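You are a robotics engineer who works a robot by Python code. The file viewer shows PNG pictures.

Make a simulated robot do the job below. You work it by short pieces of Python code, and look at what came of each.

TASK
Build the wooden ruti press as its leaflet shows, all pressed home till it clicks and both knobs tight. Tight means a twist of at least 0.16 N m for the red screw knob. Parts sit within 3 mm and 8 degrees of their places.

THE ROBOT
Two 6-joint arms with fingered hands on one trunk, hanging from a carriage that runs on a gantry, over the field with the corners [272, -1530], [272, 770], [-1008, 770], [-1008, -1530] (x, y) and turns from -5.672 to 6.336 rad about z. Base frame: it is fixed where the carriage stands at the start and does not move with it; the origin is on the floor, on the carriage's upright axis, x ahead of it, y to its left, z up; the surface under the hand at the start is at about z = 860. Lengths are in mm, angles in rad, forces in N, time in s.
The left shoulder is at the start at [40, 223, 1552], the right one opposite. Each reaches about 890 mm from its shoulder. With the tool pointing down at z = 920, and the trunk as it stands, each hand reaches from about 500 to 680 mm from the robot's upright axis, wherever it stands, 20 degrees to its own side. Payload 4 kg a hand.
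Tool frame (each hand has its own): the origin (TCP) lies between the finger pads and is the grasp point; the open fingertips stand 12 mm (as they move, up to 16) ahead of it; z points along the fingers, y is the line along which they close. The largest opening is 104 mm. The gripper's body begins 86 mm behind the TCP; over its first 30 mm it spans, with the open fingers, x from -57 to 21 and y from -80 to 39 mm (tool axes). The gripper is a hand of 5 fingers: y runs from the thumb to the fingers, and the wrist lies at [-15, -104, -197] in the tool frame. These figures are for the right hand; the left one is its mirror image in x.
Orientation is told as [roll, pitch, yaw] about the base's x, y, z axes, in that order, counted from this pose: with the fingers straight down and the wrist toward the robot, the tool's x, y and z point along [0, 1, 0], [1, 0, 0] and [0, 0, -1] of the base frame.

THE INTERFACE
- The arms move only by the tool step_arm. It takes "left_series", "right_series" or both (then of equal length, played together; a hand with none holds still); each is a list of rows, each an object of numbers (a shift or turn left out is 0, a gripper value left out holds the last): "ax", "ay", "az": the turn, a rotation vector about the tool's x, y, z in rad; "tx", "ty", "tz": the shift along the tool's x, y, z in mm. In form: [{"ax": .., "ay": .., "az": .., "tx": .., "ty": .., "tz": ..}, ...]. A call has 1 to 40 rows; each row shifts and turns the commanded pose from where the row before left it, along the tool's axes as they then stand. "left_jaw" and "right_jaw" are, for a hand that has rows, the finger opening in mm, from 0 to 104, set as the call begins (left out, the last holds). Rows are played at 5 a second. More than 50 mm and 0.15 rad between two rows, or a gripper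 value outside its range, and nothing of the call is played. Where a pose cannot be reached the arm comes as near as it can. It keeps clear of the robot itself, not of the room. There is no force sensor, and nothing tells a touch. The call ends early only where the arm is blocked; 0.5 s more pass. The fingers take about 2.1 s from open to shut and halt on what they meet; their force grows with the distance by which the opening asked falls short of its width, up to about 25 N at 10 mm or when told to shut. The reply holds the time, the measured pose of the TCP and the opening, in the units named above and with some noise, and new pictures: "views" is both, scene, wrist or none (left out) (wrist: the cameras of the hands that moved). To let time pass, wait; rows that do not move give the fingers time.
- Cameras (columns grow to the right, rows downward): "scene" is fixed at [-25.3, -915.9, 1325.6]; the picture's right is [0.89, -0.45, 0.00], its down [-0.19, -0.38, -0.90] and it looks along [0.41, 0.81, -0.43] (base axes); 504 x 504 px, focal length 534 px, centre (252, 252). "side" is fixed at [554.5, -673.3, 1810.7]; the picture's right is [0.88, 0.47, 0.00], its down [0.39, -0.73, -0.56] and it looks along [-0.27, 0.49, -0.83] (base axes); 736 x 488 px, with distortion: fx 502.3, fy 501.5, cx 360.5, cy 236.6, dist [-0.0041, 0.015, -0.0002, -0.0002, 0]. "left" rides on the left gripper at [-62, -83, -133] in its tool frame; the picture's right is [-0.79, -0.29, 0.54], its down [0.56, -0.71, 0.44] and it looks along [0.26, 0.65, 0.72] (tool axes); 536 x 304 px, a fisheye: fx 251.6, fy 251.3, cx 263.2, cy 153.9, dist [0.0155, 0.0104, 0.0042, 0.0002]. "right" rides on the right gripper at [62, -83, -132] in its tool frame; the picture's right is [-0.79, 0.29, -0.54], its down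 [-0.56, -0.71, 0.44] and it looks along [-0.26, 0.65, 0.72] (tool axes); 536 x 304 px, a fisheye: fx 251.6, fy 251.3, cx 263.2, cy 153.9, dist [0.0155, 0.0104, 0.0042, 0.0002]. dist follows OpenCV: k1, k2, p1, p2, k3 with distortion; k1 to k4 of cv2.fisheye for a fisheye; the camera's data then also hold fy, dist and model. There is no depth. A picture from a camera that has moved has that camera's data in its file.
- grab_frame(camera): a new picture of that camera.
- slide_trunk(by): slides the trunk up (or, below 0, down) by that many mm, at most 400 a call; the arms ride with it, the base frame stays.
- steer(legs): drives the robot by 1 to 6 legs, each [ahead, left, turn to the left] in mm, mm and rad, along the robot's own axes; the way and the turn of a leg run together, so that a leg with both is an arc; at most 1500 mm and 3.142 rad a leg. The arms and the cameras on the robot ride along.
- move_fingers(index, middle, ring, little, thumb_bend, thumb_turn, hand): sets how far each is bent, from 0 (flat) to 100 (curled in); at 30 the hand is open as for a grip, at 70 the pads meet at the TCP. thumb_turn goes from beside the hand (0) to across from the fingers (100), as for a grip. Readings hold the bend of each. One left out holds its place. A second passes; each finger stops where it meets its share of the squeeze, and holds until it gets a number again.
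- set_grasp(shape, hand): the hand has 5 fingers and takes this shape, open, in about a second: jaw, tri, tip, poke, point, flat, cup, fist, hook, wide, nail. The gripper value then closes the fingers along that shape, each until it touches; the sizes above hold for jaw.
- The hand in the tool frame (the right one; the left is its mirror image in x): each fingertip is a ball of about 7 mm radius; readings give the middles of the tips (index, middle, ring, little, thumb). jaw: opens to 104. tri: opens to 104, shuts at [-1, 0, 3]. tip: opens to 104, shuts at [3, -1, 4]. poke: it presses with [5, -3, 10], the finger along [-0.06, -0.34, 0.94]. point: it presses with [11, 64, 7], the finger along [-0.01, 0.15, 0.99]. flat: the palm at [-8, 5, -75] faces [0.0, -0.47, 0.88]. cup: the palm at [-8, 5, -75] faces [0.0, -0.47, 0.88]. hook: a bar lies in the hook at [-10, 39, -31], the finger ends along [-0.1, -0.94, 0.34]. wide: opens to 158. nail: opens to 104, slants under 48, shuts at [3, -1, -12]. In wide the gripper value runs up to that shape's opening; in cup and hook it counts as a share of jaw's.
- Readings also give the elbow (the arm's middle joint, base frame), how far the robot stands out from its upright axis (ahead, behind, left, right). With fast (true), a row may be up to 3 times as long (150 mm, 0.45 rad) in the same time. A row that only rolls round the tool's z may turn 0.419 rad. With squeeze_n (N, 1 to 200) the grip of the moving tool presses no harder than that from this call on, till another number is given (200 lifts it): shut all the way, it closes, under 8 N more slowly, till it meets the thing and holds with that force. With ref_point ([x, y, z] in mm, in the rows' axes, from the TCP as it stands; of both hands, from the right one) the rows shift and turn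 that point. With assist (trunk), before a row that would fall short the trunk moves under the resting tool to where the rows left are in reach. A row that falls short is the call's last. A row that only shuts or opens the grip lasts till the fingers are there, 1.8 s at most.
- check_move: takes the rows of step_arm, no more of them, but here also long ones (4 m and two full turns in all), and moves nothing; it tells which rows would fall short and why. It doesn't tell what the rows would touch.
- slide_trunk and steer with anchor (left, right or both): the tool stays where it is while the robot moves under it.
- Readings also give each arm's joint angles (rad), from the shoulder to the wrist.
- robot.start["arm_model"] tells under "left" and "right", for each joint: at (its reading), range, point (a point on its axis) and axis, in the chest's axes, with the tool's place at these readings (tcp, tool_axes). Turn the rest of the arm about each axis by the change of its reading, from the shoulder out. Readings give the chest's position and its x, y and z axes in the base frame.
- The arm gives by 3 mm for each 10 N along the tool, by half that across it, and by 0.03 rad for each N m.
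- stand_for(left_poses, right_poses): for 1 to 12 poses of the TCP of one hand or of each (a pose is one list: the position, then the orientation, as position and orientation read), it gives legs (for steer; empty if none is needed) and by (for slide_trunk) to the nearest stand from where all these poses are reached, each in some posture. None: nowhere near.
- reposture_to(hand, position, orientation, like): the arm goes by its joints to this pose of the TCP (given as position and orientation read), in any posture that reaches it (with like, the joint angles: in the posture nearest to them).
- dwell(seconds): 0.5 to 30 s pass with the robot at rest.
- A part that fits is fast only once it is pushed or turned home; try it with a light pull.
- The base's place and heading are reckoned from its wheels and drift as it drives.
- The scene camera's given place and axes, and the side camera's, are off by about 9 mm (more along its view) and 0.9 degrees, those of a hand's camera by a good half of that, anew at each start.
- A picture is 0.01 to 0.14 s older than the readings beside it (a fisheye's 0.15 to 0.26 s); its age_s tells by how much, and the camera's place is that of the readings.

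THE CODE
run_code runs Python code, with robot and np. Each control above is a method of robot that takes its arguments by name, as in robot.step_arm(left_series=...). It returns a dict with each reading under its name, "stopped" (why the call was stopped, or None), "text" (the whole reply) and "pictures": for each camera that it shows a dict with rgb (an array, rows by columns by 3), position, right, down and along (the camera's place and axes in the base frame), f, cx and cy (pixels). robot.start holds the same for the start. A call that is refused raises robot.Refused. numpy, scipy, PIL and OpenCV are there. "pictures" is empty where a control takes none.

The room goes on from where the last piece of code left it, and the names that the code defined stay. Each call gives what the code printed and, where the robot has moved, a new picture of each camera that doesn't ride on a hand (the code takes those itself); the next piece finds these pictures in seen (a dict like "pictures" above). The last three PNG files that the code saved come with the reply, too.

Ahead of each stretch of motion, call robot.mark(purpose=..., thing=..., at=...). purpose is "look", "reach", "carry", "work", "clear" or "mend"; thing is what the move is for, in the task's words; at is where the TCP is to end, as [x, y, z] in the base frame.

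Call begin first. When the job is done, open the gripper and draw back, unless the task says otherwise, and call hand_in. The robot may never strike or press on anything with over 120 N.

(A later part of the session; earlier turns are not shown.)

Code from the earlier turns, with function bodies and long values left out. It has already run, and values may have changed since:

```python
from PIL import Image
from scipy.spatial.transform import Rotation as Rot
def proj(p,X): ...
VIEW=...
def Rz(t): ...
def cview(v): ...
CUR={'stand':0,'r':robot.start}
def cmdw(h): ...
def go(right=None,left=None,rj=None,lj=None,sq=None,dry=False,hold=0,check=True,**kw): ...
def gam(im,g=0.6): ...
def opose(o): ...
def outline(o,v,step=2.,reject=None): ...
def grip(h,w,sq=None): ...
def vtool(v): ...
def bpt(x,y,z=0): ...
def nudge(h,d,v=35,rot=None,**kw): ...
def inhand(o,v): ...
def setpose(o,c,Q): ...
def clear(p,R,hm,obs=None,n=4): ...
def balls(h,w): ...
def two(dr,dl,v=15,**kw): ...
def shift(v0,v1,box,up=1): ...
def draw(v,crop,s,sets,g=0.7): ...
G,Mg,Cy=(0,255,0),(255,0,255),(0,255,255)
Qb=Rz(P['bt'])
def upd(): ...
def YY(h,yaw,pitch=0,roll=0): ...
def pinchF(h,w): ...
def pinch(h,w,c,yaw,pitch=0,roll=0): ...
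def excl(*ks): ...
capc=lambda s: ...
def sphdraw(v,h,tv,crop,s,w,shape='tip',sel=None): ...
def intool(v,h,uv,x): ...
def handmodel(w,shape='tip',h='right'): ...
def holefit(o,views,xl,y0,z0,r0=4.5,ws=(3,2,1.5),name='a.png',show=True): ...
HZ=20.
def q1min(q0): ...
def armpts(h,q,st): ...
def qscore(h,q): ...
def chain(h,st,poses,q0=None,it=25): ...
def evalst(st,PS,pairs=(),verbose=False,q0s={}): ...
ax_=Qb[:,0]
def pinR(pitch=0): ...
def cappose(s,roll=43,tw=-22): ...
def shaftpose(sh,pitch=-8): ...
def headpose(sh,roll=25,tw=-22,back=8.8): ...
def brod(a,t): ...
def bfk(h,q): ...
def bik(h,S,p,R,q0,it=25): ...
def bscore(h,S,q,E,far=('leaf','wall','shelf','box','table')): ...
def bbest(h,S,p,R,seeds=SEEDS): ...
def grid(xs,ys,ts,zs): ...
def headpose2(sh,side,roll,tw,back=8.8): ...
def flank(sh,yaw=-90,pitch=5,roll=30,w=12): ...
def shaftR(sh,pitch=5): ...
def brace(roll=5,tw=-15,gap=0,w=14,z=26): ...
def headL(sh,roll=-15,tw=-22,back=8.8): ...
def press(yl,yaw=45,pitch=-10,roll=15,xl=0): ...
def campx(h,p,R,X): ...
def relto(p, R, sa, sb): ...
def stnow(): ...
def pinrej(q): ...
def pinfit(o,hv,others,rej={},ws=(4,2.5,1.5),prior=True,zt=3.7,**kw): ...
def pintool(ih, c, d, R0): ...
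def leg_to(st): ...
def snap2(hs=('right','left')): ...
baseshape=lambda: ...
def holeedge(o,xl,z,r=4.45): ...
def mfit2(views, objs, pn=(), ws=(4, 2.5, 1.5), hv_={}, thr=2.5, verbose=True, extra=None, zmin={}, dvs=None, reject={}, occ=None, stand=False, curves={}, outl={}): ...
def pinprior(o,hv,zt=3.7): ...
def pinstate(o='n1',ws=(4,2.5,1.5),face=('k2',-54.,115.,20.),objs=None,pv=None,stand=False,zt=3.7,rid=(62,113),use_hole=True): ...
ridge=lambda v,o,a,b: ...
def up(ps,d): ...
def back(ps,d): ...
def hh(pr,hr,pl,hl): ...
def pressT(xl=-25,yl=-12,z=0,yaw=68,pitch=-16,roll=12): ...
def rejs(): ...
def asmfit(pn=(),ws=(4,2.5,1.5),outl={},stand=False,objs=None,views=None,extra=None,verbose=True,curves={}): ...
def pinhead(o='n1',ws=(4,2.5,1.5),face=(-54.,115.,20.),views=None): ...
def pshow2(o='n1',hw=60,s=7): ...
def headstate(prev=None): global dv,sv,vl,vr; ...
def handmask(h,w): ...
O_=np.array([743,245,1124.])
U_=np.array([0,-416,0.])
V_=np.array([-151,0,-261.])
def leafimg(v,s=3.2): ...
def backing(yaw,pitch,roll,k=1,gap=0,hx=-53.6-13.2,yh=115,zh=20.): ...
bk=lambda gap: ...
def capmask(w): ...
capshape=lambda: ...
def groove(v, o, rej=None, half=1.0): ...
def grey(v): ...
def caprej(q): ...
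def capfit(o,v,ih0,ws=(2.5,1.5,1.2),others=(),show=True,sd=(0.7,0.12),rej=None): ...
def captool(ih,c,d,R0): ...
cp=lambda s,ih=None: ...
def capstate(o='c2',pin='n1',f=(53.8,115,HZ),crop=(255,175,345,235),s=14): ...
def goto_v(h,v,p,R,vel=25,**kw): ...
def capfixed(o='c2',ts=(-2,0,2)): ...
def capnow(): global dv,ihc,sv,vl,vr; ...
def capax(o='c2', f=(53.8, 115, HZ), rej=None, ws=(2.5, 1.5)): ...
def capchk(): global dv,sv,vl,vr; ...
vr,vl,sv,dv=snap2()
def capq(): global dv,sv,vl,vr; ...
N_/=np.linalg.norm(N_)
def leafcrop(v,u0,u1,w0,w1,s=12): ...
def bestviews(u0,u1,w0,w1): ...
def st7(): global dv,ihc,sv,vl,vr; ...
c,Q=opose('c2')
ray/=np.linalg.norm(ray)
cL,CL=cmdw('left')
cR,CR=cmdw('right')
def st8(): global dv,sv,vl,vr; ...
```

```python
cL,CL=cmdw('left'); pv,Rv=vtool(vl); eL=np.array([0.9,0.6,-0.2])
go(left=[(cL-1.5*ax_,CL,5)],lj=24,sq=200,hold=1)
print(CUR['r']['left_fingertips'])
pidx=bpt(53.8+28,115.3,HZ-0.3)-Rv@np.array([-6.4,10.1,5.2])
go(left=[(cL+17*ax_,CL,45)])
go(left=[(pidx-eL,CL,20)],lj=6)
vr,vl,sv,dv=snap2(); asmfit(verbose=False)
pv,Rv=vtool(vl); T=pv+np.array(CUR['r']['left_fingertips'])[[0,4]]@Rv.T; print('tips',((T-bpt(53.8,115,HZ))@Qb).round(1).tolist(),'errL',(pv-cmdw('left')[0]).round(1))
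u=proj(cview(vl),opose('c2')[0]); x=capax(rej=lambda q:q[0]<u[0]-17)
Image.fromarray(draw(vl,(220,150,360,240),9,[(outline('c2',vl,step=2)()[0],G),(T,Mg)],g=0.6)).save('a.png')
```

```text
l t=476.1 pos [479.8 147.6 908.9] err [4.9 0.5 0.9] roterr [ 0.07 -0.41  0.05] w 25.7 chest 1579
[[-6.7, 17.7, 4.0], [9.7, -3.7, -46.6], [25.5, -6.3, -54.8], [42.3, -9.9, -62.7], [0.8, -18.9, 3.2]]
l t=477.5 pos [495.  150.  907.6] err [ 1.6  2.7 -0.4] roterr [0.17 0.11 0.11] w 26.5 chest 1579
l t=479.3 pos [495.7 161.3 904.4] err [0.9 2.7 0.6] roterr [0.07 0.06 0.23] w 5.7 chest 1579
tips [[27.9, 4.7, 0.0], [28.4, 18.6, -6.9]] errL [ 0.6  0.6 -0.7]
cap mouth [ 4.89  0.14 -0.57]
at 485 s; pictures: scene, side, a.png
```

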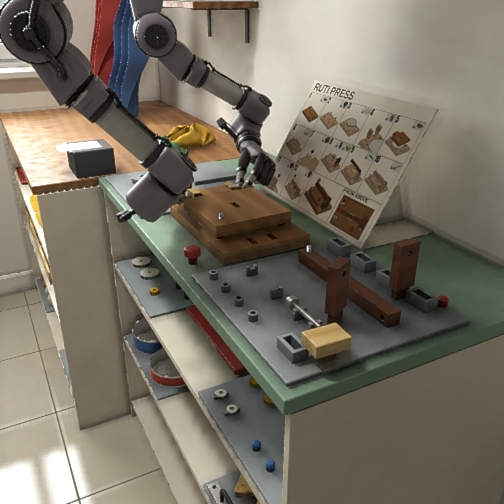

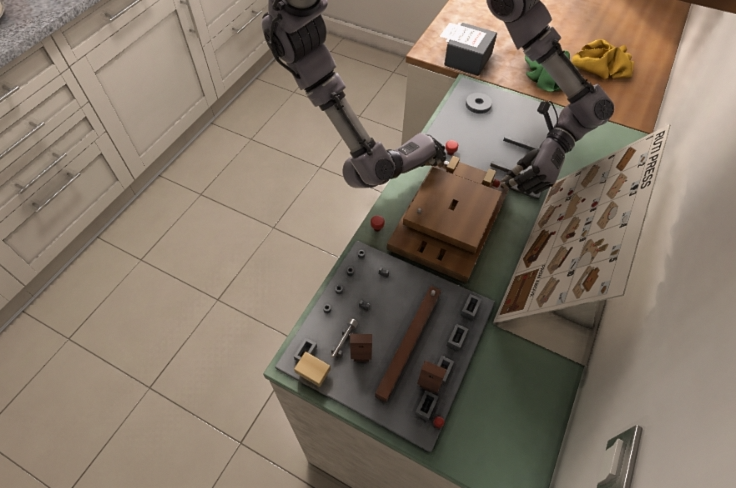

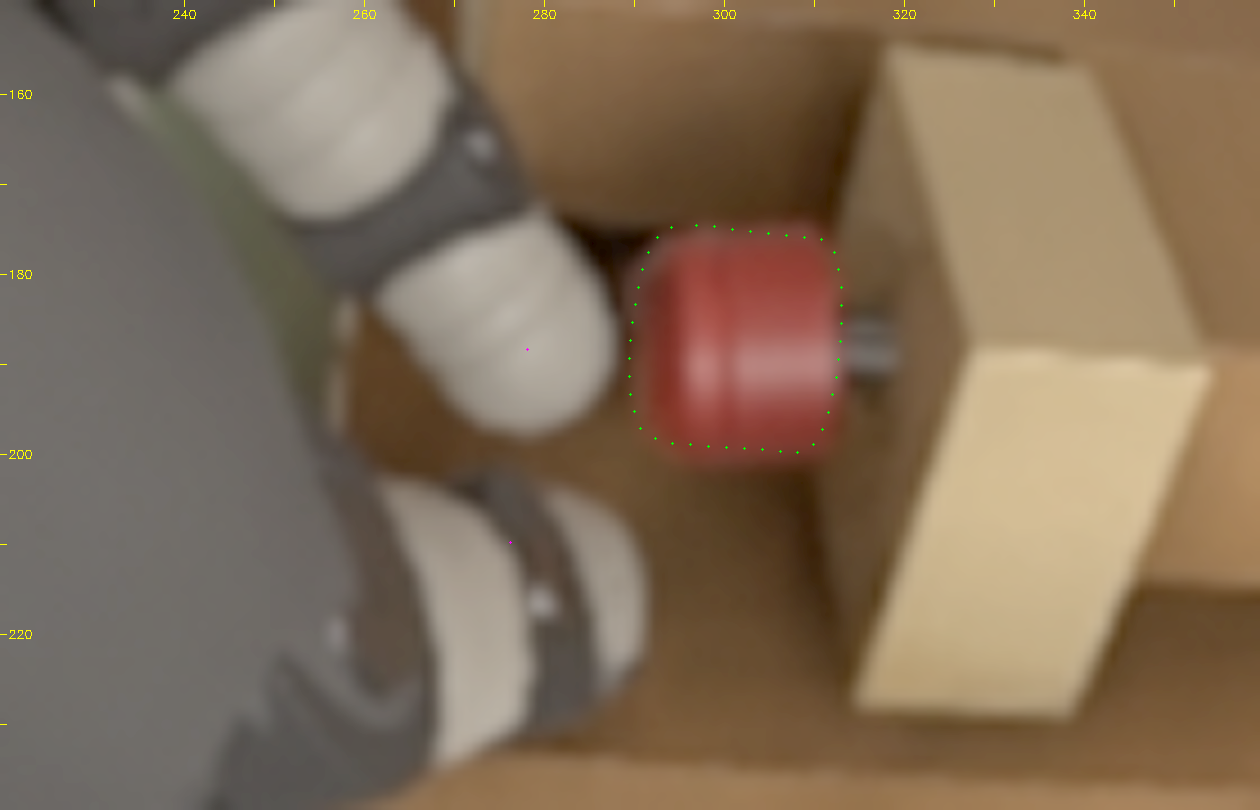

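```python
n0L=cmdw('left'); n0R=cmdw('right'); prev=(vr,vl,sv,dv)
go(left=[(n0L[0]+Qb@[-4.5,-0.5,-0.5],n0L[1],12,1),(n0L[0]+Qb@[-16,-0.5,-0.5],n0L[1],14)],right=[(n0R[0]+0.5*ax_,n0R[1],1.5,0.2),(n0R[0]+11*ax_,n0R[1],13)],hold=1,sq=200)
def capchk():
    global vr,vl,sv,dv
    vr,vl,sv,dv=snap2(); asmfit(verbose=False)
    pv,Rv=vtool(vl); T=pv+np.array(CUR['r']['left_fingertips'])[[0,4]]@Rv.T; print('tips',((T-bpt(53.8,115,HZ))@Qb).round(1).tolist(),'errL',(pv-cmdw('left')[0]).round(1),'errR',(vtool(vr)[0]-cmdw('right')[0]).round(1),CUR['r']['right_fingertips'][1])
    u=proj(cview(vl),opose('c2')[0]); x=capax(rej=lambda q:q[0]<u[0]-17); capstate(crop=(262,162,352,222)); print('scene shift',shift(prev[2],sv,(215,240,300,268)),'side',shift(prev[3],dv,(385,235,480,285))); return x
setpose('c2',bpt(53.8+2,115,HZ-0.4),opose('c2')[1]); capchk(); Image.open('b.png').save('a.png')
```

```text
r t=489.6 pos [328.  147.5 907.5] err [-11.5   2.8   0.8] roterr [0.08 0.65 0.17] w 0.0 chest 1580
l t=489.6 pos [491.1 162.4 905.6] err [12.3  4.5  2.3] roterr [ 0.05 -0.66  0.85] w 7.3 chest 1580
tips [[23.9, -1.3, 0.2], [20.9, 21.1, -8.3]] errL [11.3  1.6  0.6] errR [-8.1  4.5 -0.7] [-9.9, -3.3, -0.9]
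cap mouth [ 2.22 -0.08 -0.34]
cap mouth [ 2.22 -0.08 -0.34] axis [ 1.    -0.     0.001]
pin tip [10.6  0.  -0.3]
scene shift [ 0.03  0.    1.   -0.07] side [0.07 0.01 1.   0.01]
at 496 s; pictures: scene, side, b.png, a.png
```

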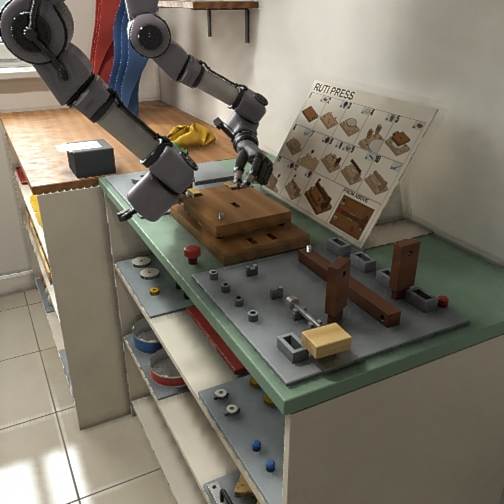

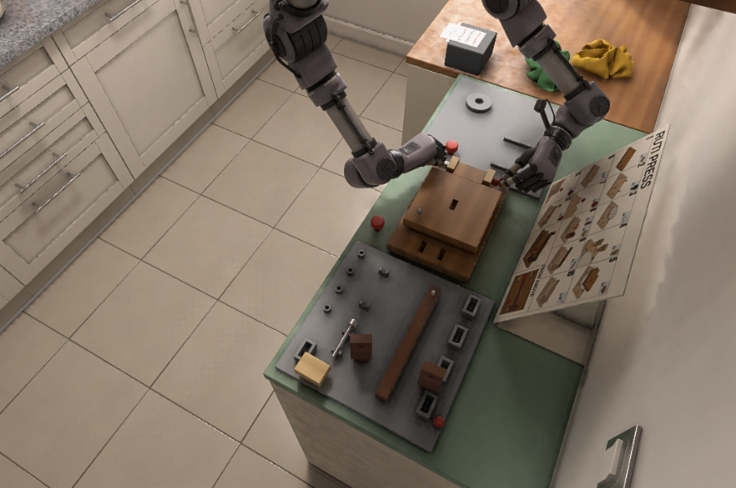

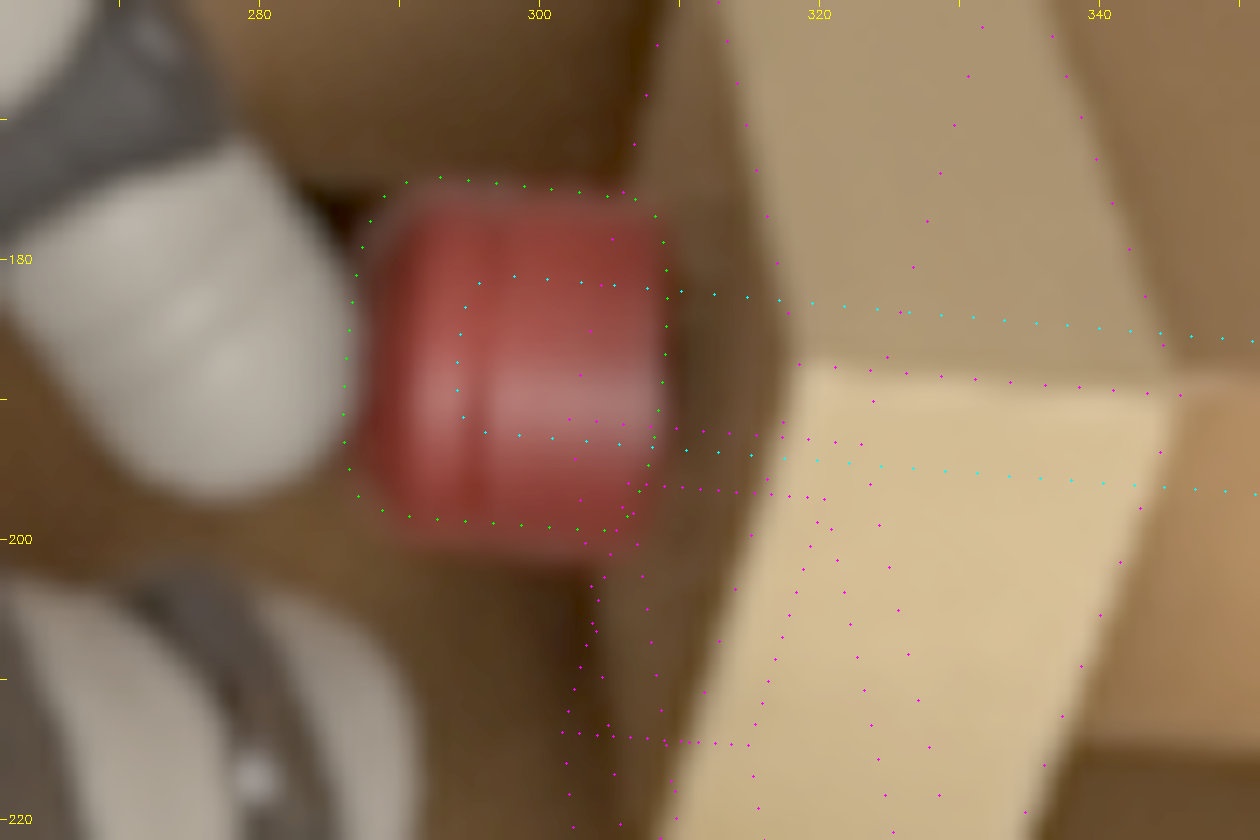

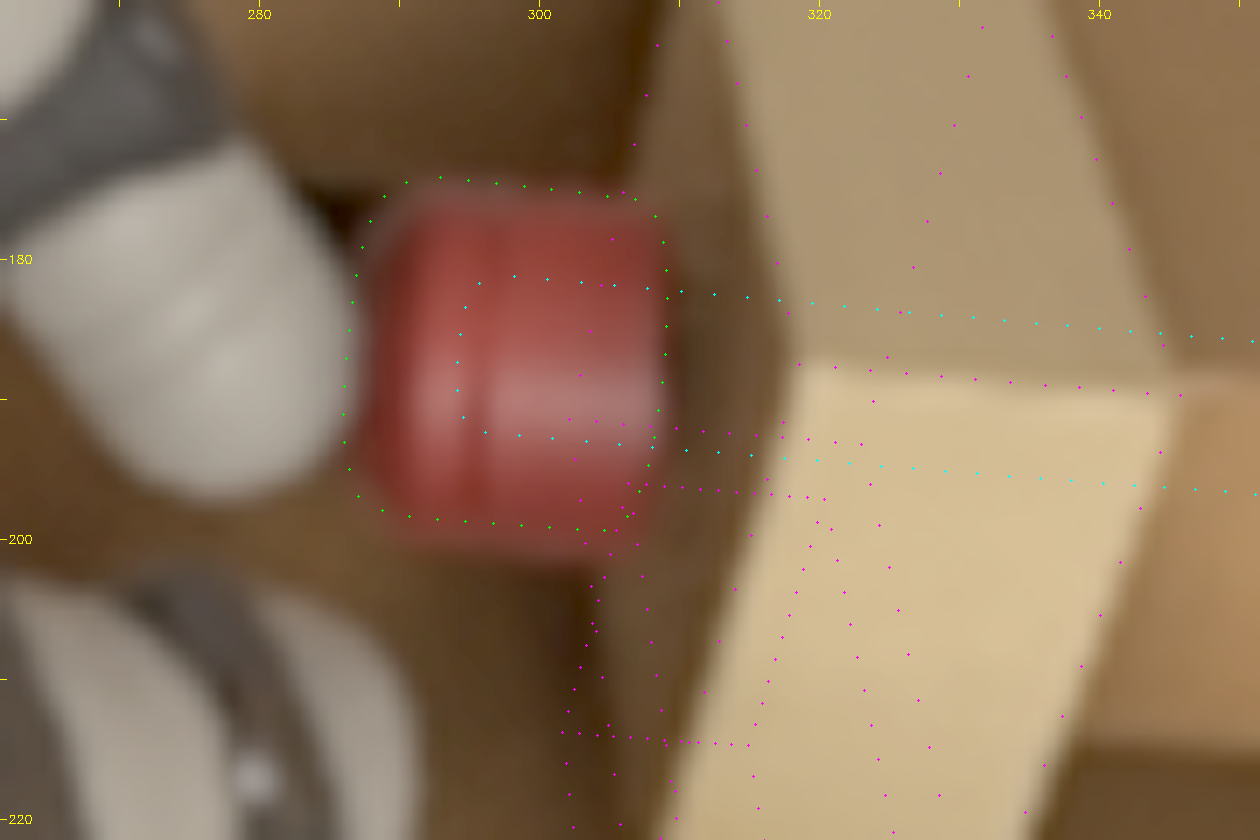

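```python
two(-3.5*ax_,-0.7*ax_,v=4,hold=1)
capchk()
```

```text
r t=499.1 pos [328.7 147.9 907.6] err [-7.3  3.2  0.9] roterr [0.18 0.57 0.02] w 0.0 chest 1580
l t=499.1 pos [489.1 160.4 904.1] err [11.   2.5  0.8] roterr [ 0.05 -0.66  0.74] w 5.6 chest 1580
tips [[22.0, 2.3, -0.7], [19.8, 21.0, -8.6]] errL [10.9  1.6  0.3] errR [-5.5  4.5 -0.4] [-9.9, -3.3, -0.9]
cap mouth [ 1.02  0.   -0.46]
cap mouth [ 1.02  0.   -0.46] axis [ 1.    -0.     0.001]
pin tip [10.6  0.  -0.3]
scene shift [ 0.02 -0.01  1.    0.12] side [ 0.04 -0.02  1.   -0.23]
at 505 s; pictures: scene, side, b.png
```

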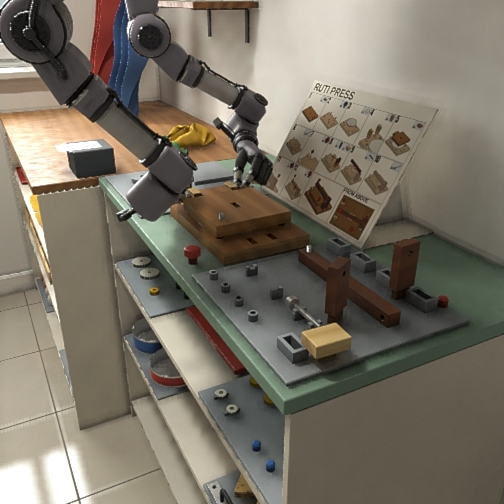

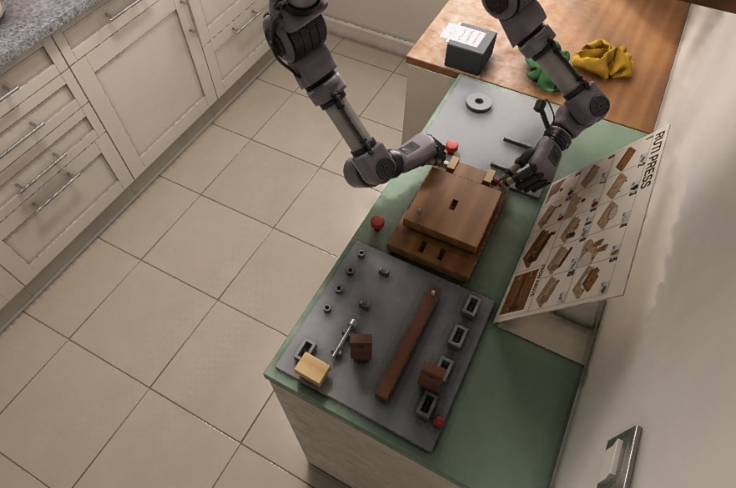

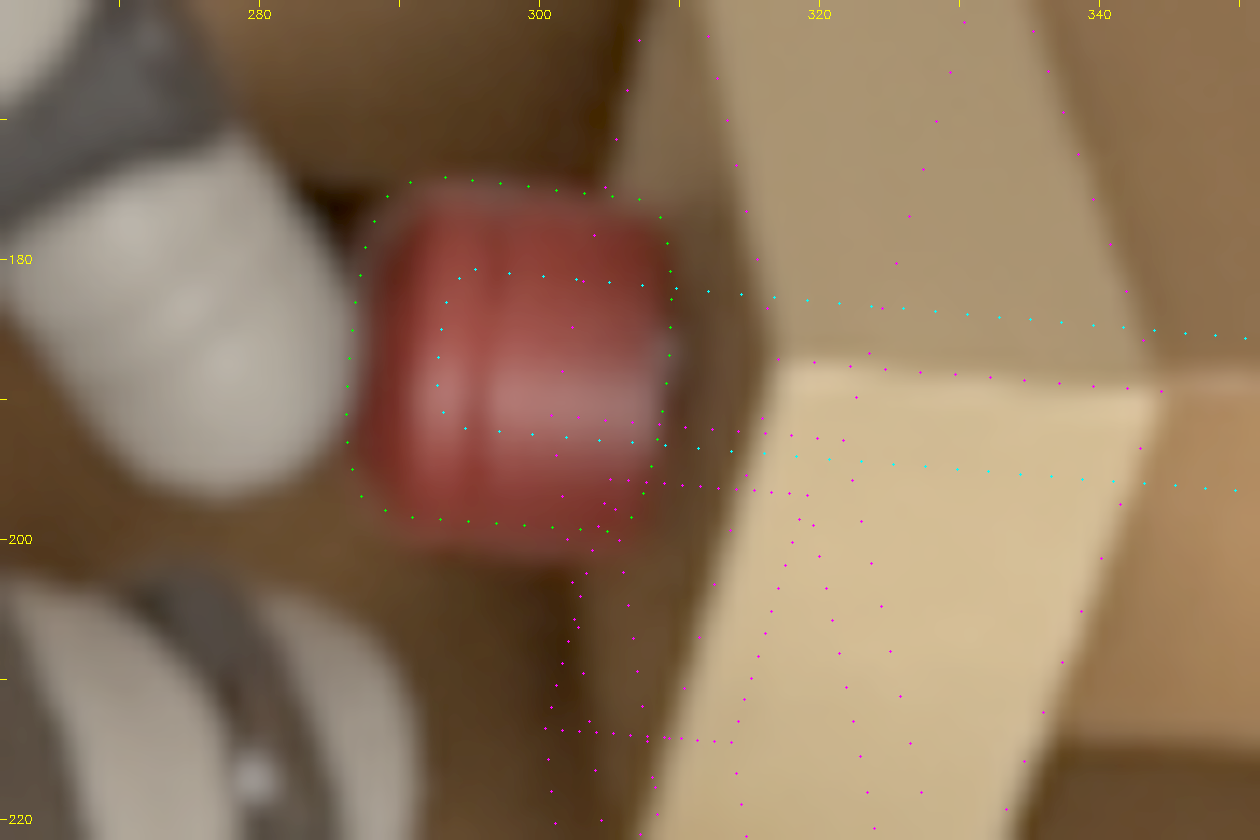

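```python
nudge('right',-1.8*ax_,v=4,hold=1)
capchk()
```

```text
r t=508.1 pos [328.4 147.7 907.4] err [-5.8  3.1  0.7] roterr [0.07 0.6  0.13] w 0.0 chest 1580
tips [[21.9, 2.3, -0.5], [19.7, 21.0, -8.4]] errL [10.8  1.6  0.5] errR [-4.3  4.1 -0.5] [-9.9, -3.3, -0.9]
cap mouth [ 0.33  0.07 -0.56]
cap mouth [ 0.33  0.07 -0.56] axis [ 1.    -0.     0.001]
pin tip [10.6  0.  -0.3]
scene shift [ 0.02 -0.01  0.99  0.18] side [ 0.02  0.    1.   -0.22]
at 514 s; pictures: scene, side, b.png
```

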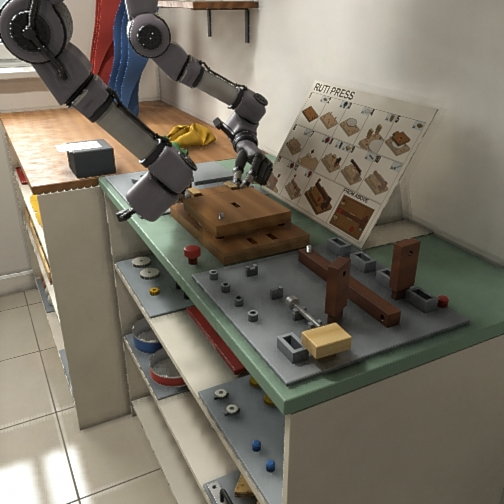

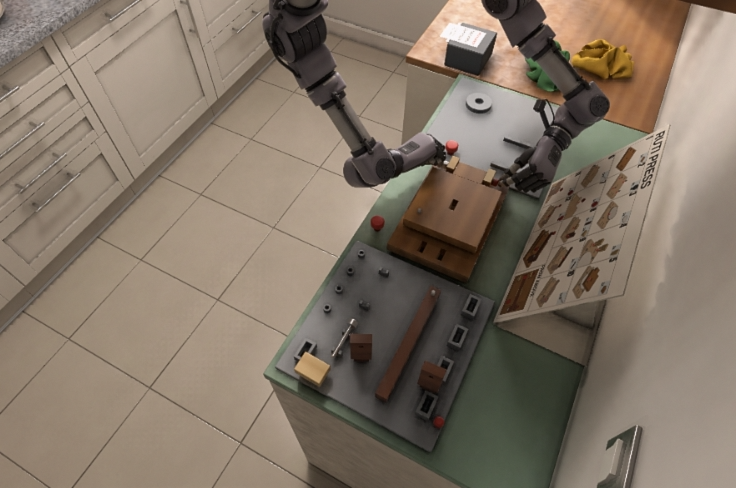

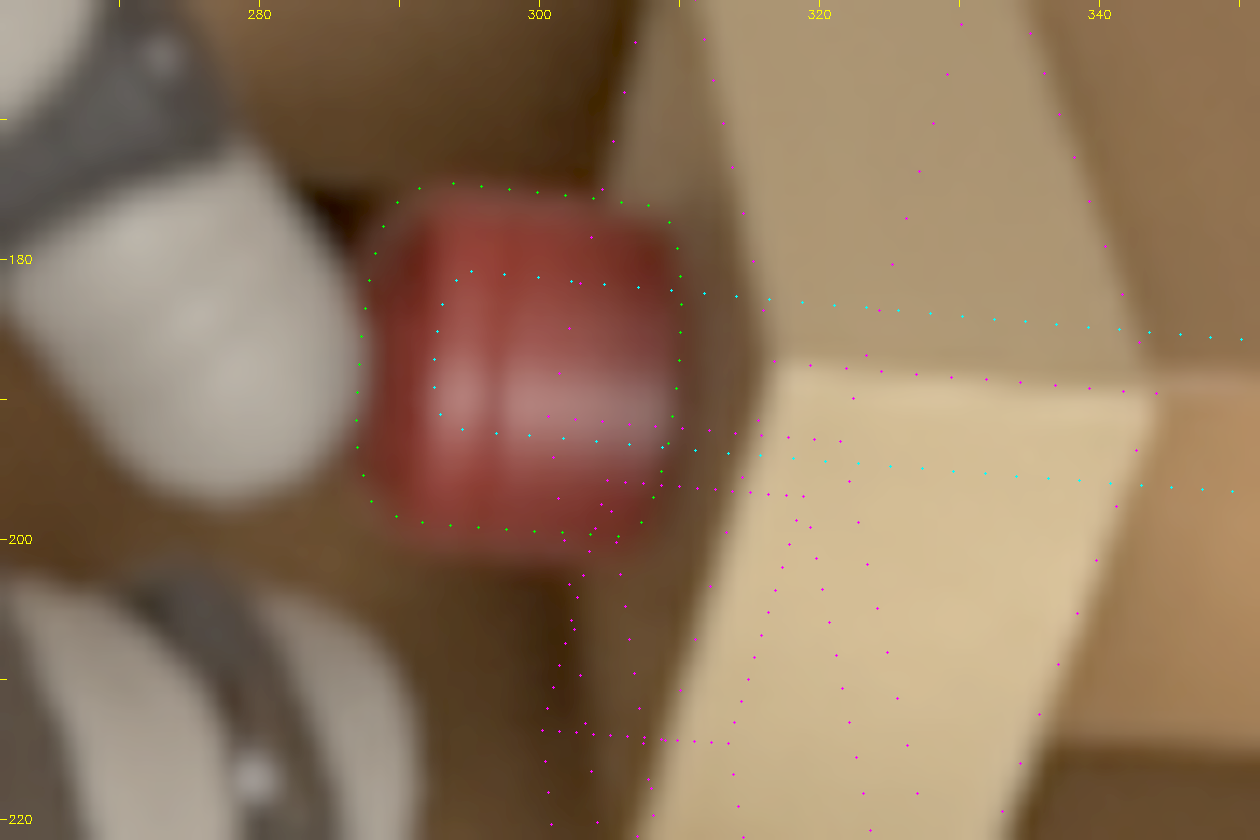

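```python
two(-9.5*ax_,12.5*ax_,v=30)
CL=cmdw('left')[1]; o_,F_=pinchF('left',20); Rv=Rot.from_rotvec(np.radians([0.1,0.05,0.1])).as_matrix()@CL
pp=bpt(53.8+9.7,115,HZ-0.3)-Rv@o_; eL=np.array([1.6,0.6,-0.2])
print(((pp+balls('left',21)@Rv.T-bpt(53.8,115,HZ))@Qb).round(1),clear(pp,Rv,handmodel(21,'tip','left'),n=4))
go(left=[(pp-eL+16*ax_,CL,25,3),(pp-eL,CL,30)],lj=23)
setpose('c2',bpt(53.8+1,115,HZ-0.4),opose('c2')[1]); st8()
```

```text
r t=518.5 pos [324.  145.1 907.4] err [-0.7  0.6  0.7] roterr [-0.1   0.13 -0.2 ] w 0.0 chest 1580
l t=518.5 pos [490.5 160.1 903.3] err [-0.1  2.1  0. ] roterr [0.09 0.01 0.18] w 7.4 chest 1580
[[ 13.3 -16.5   5.9]
 [  5.9  17.1  -6.7]] {'k1': -1.9, 'lid': 5.7, 'base': 6.1, 'pin1': 6.4}
l t=520.6 pos [480.5 150.9 908.5] err [3.6 2.6 0.5] roterr [ 0.22 -0.17  0.07] w 21.9 chest 1580
tips [[15.8, -16.6, 6.6], [10.4, 18.7, -6.5]] errL [ 3.8  1.1 -0.2] tool [17.2  2.6  0.5] errR [2.9 3.3 0.4]
cap mouth [-0.06  0.29 -0.78]
cap mouth [-0.06  0.29 -0.78] axis [ 1.    -0.     0.001]
pin tip [10.6  0.  -0.3]
at 527 s; pictures: scene, side, b.png
```

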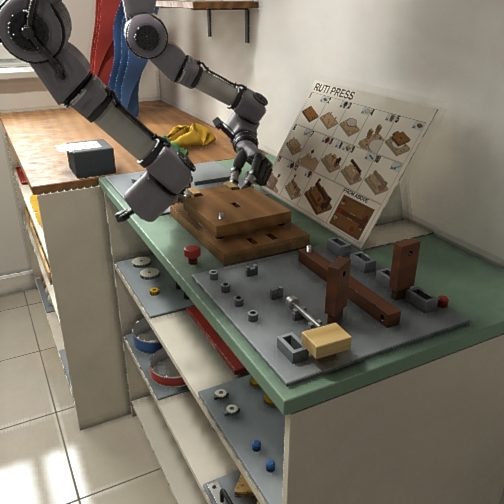

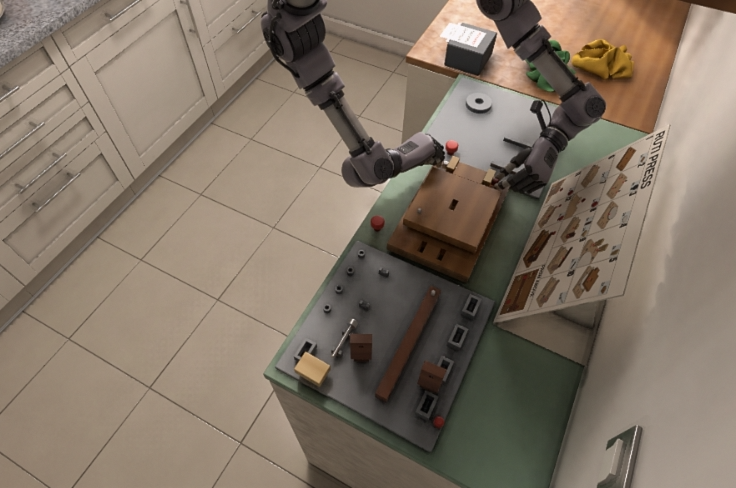

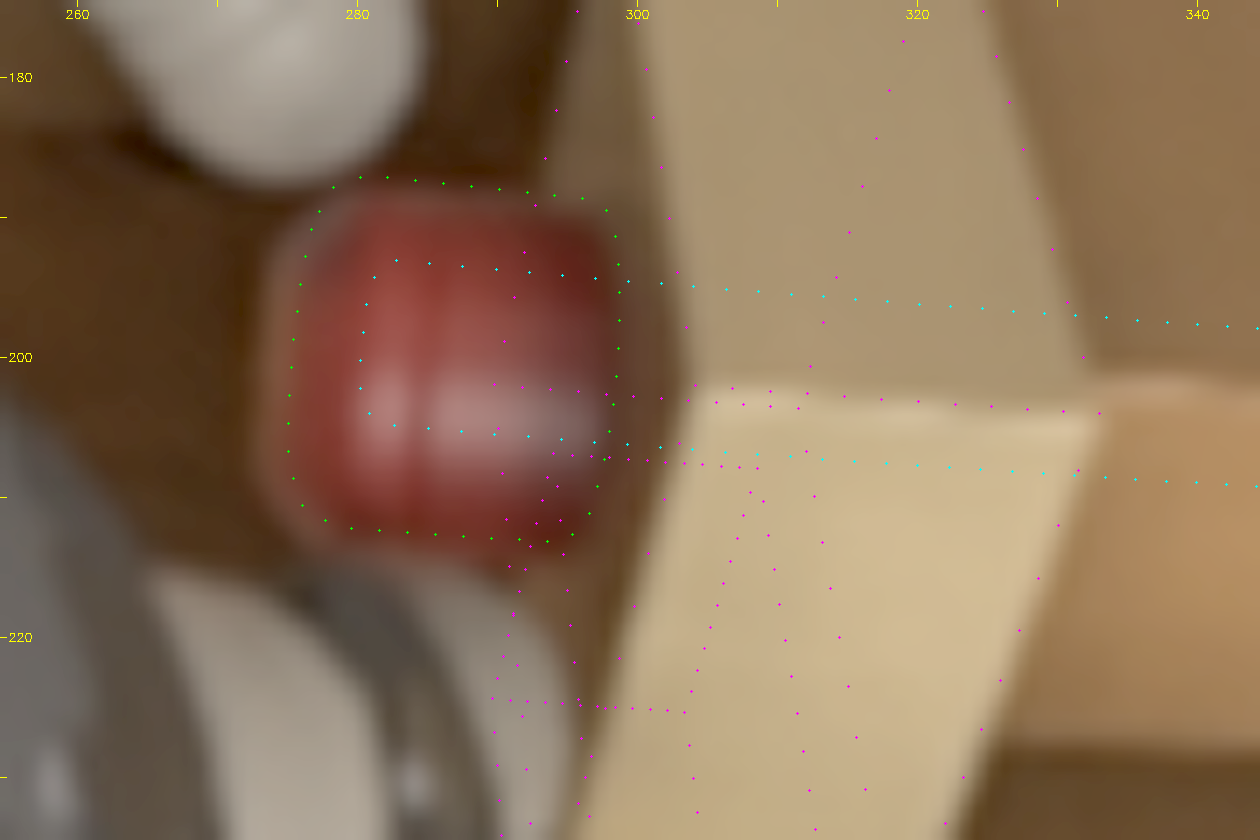

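```python
Rv2=Rz(np.radians(-8.5))@Rv; pp=bpt(53.8+9.3,115,HZ-0.3)-Rv2@o_
print(((pp+balls('left',21)@Rv2.T-bpt(53.8,115,HZ))@Qb).round(1),clear(pp,Rv2,handmodel(22,'tip','left'),n=4))
go(left=[(pp-eL,Rz(np.radians(-8.5))@CL,15)])
st8()
```

```text
[[ 10.4 -16.8   5.9]
 [  8.1  17.5  -6.7]] {'k1': 0.2, 'lid': 4.1, 'base': 6.0, 'pin1': 7.2}
l t=530.3 pos [479.3 148.6 907.5] err [ 2.6  1.1 -0.5] roterr [-0.   -0.37 -0.06] w 20.2 chest 1580
tips [[10.8, -18.0, 6.1], [8.1, 17.1, -6.7]] errL [ 1.7  0.1 -0.7] tool [15.   0.7  0. ] errR [3.  3.4 0.1]
cap mouth [-0.2   0.15 -0.62]
cap mouth [-0.2   0.15 -0.62] axis [ 1.    -0.     0.001]
pin tip [10.6  0.  -0.3]
at 537 s; pictures: scene, side, b.png
```

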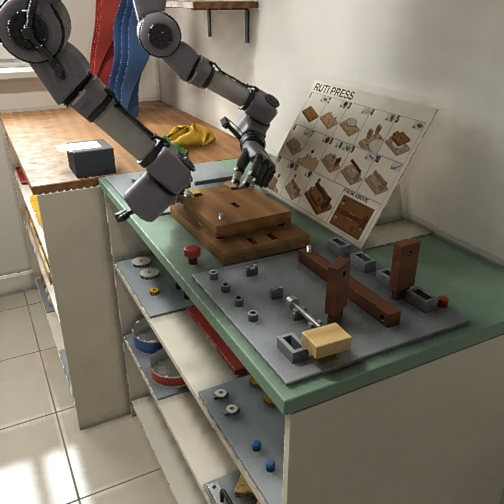

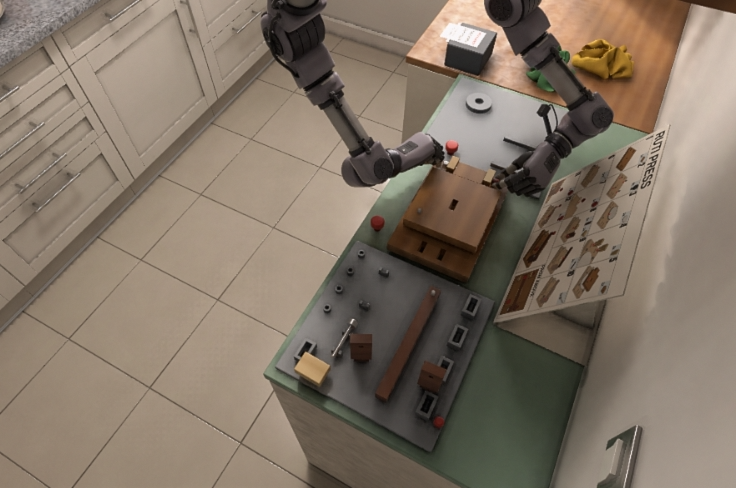

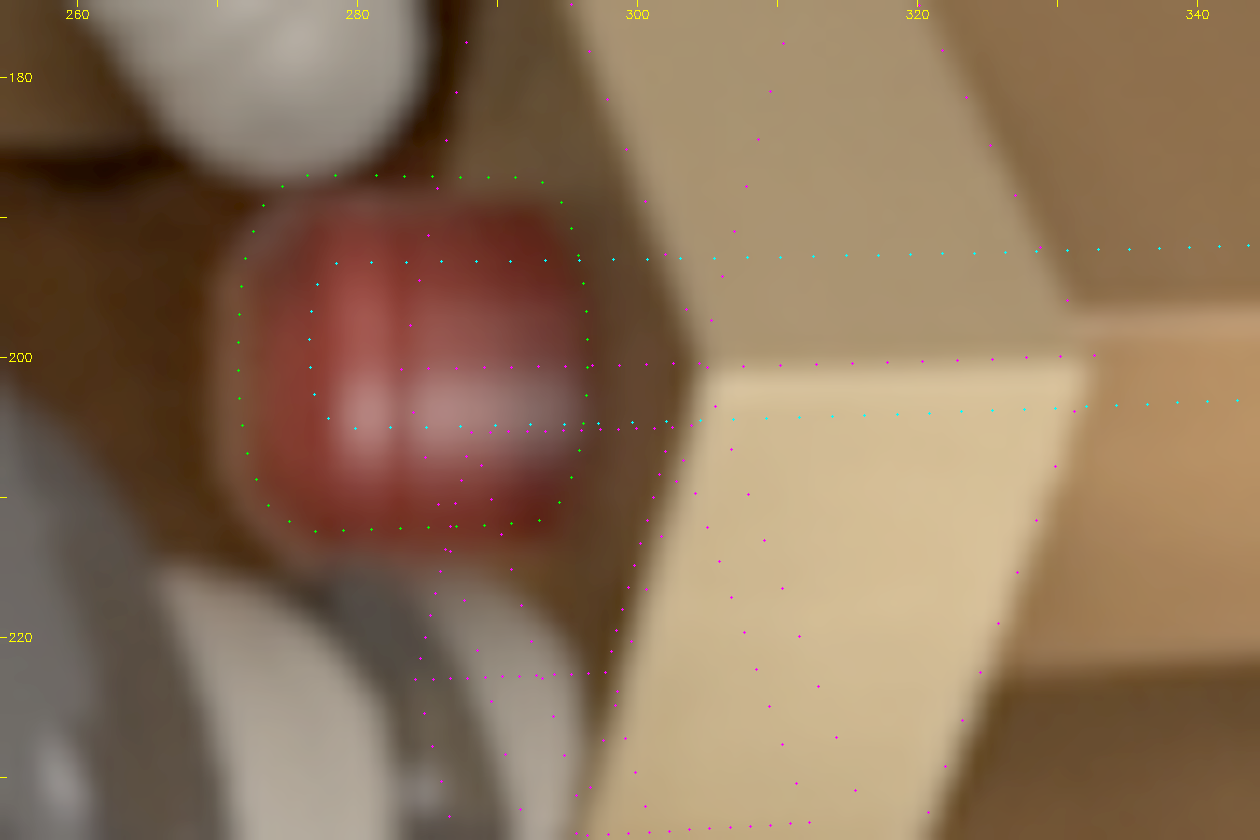

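```python
grip('left',0,11); st8(); prev=(vr,vl,sv,dv)
nudge('left',5.5*ax_,v=9,hold=1)
st8(); ims=[]
for v in (prev[3],dv,prev[2],sv):
    u=proj(cview(v),bpt(-64,115,20)); cr=(int(u[0])-14,int(u[1])-12,int(u[0])+14,int(u[1])+12); ims.append(draw(v,cr,15,[(outline('n1',v,step=1.5)()[0],Cy)],g=0.6))
Image.fromarray(np.hstack(ims)).save('a.png'); print('scene shift',shift(prev[2],sv,(215,240,300,268)),'side',shift(prev[3],dv,(385,235,480,285)))
```

```text
l t=539.4 pos [477.9 148.2 908.9] err [1.2 0.7 0.9] roterr [ 0.1  -0.28  0.22] w 12.6 chest 1580
tips [[9.1, -12.3, 4.4], [11.3, 14.4, -7.0]] errL [ 1.4  0.  -0.8] tool [14.7  0.7 -0.1] errR [2.5 3.3 0.2]
cap mouth [ 0.46  0.45 -0.97]
cap mouth [ 0.46  0.45 -0.97] axis [ 1.    -0.     0.001]
pin tip [10.6  0.  -0.3]
l t=549.1 pos [482.2 149.6 907. ] err [-0.  2. -1.] roterr [ 0.1  -0.28  0.22] w 12.5 chest 1579
tips [[13.4, -11.8, 3.4], [13.9, 14.3, -5.7]] errL [ 0.1  0.5 -1.9] tool [18.9  1.2 -1.1] errR [2.5 2.4 0.3]
cap mouth [ 0.64  0.08 -0.52]
cap mouth [ 0.64  0.08 -0.52] axis [ 1.    -0.     0.001]
pin tip [10.6  0.  -0.3]
scene shift [0.04 0.05 0.98 1.01] side [ 0.04  0.02  1.   -0.06]
at 555 s; pictures: scene, side, b.png, a.png
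```

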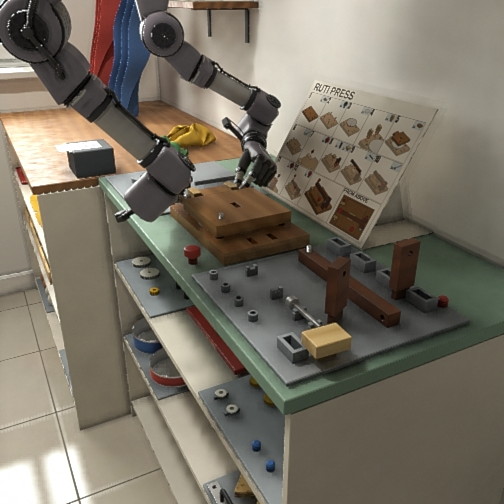

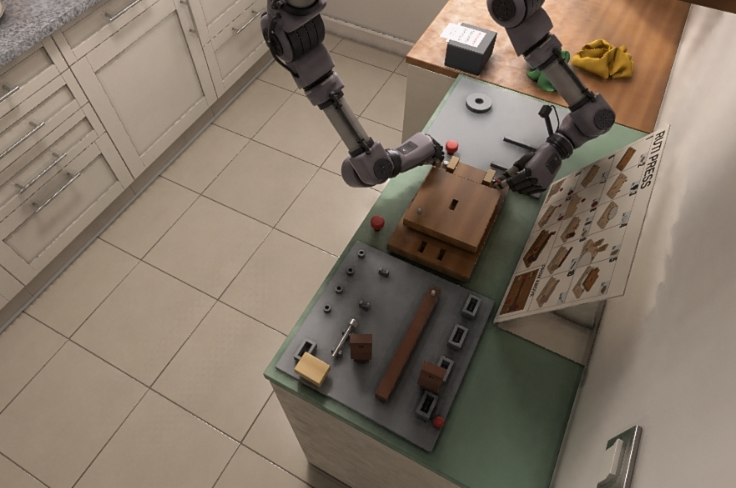

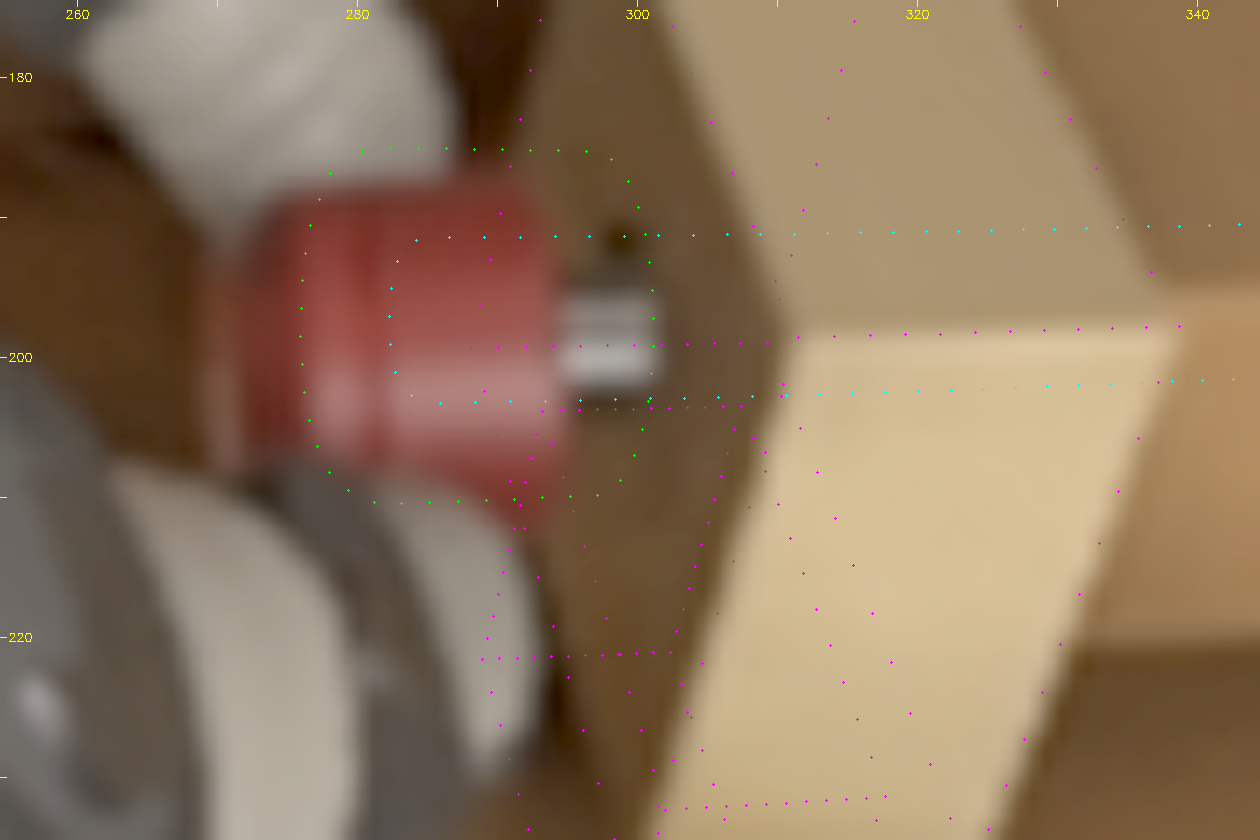

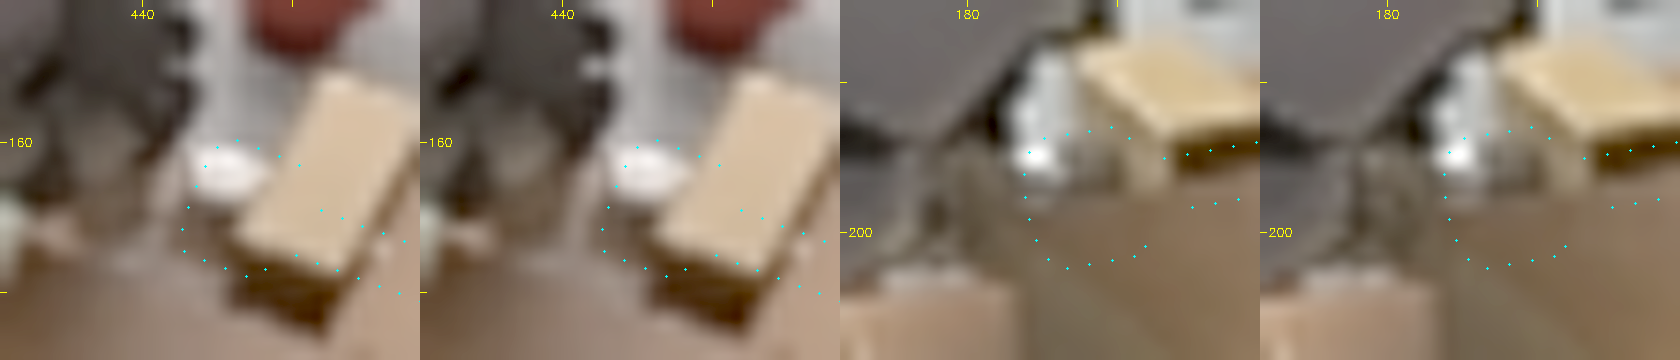

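```python
def leafq(u,w):
    X=O_+u*U_+w*V_; res=[]
    for v in VIEW:
        if v[0] in 'LR':
            try: cam=cview(v)
            except Exception: continue
            q=proj(cam,X[None])[0]; d=X-cam['position']; D_=np.linalg.norm(d)
            if d@cam['along']>0 and 25<q[0]<510 and 12<q[1]<292 and not(q[1]>85 and ((q[0]<290) if v[0]=='L' else (q[0]>245))): res.append((round(abs(d@N_)/D_**3*1e5,2),v))
    res.sort(reverse=True); return res[:6]
cells={'6':(0.1,0.55),'7':(0.3,0.55),'11':(0.1,0.84),'12':(0.3,0.84),'done':(0.53,0.84),'10':(0.88,0.55),'5':(0.88,0.25),'2':(0.3,0.25),'3':(0.5,0.25),'4':(0.68,0.25),'8':(0.5,0.55),'9':(0.68,0.55)}
for k,(u,w) in cells.items(): print(k,leafq(u,w))
def cell(k,i=0,s=6):
    u,w=cells[k]; v=leafq(u,w)[i][1]; return gam(leafcrop(v,u-0.11,u+0.11,w-0.17,w+0.15,s),0.65)[:570,:545]
Image.fromarray(np.vstack([np.hstack([cell('6'),cell('7'),cell('11')]),np.hstack([cell('12'),cell('done'),cell('10')])])).save('a.png')
Image.fromarray(np.vstack([np.hstack([cell('2'),cell('3'),cell('4')]),np.hstack([cell('5'),cell('8'),cell('9')])])).save('b.png')
```

```text
6 [(np.float64(1.9), 'R99'), (np.float64(1.68), 'R115'), (np.float64(1.66), 'R127'), (np.float64(1.66), 'R113'), (np.float64(1.66), 'R111'), (np.float64(1.57), 'R107')]
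7 [(np.float64(1.63), 'R109'), (np.float64(1.62), 'R97'), (np.float64(1.61), 'R103'), (np.float64(1.57), 'R101'), (np.float64(1.5), 'R99'), (np.float64(1.5), 'R105')]
11 [(np.float64(2.01), 'R109'), (np.float64(1.99), 'R103'), (np.float64(1.82), 'R105'), (np.float64(1.38), 'R107'), (np.float64(1.35), 'R46'), (np.float64(1.32), 'R45')]
12 [(np.float64(1.89), 'R16'), (np.float64(1.75), 'R15'), (np.float64(1.5), 'R17'), (np.float64(1.13), 'L76'), (np.float64(1.11), 'L74'), (np.float64(1.11), 'L72')]
done [(np.float64(2.16), 'R16'), (np.float64(1.98), 'R15'), (np.float64(1.65), 'R17'), (np.float64(1.02), 'R75'), (np.float64(0.97), 'L76'), (np.float64(0.96), 'R71')]
10 [(np.float64(1.34), 'R91'), (np.float64(0.99), 'R15'), (np.float64(0.98), 'R16'), (np.float64(0.94), 'R17'), (np.float64(0.92), 'R89'), (np.float64(0.89), 'R75')]
5 [(np.float64(0.67), 'R5'), (np.float64(0.33), 'R23'), (np.float64(0.26), 'R94'), (np.float64(0.26), 'R93'), (np.float64(0.26), 'R92'), (np.float64(0.25), 'R96')]
2 [(np.float64(0.98), 'R115'), (np.float64(0.94), 'R113'), (np.float64(0.9), 'R111'), (np.float64(0.81), 'R88'), (np.float64(0.4), 'L1'), (np.float64(0.34), 'R22')]
3 [(np.float64(0.77), 'R107'), (np.float64(0.75), 'R121'), (np.float64(0.73), 'R99'), (np.float64(0.73), 'R115'), (np.float64(0.7), 'R129'), (np.float64(0.68), 'R131')]
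4 [(np.float64(0.52), 'R45'), (np.float64(0.52), 'R107'), (np.float64(0.51), 'R46'), (np.float64(0.51), 'R121'), (np.float64(0.49), 'R97'), (np.float64(0.49), 'R105')]
8 [(np.float64(1.03), 'R109'), (np.float64(1.02), 'R103'), (np.float64(1.01), 'R97'), (np.float64(0.98), 'R101'), (np.float64(0.96), 'R46'), (np.float64(0.96), 'R45')]
9 [(np.float64(0.91), 'R67'), (np.float64(0.86), 'R91'), (np.float64(0.81), 'R5'), (np.float64(0.79), 'R133'), (np.float64(0.63), 'R109'), (np.float64(0.62), 'R103')]
at 555 s; pictures: a.png, b.png
```

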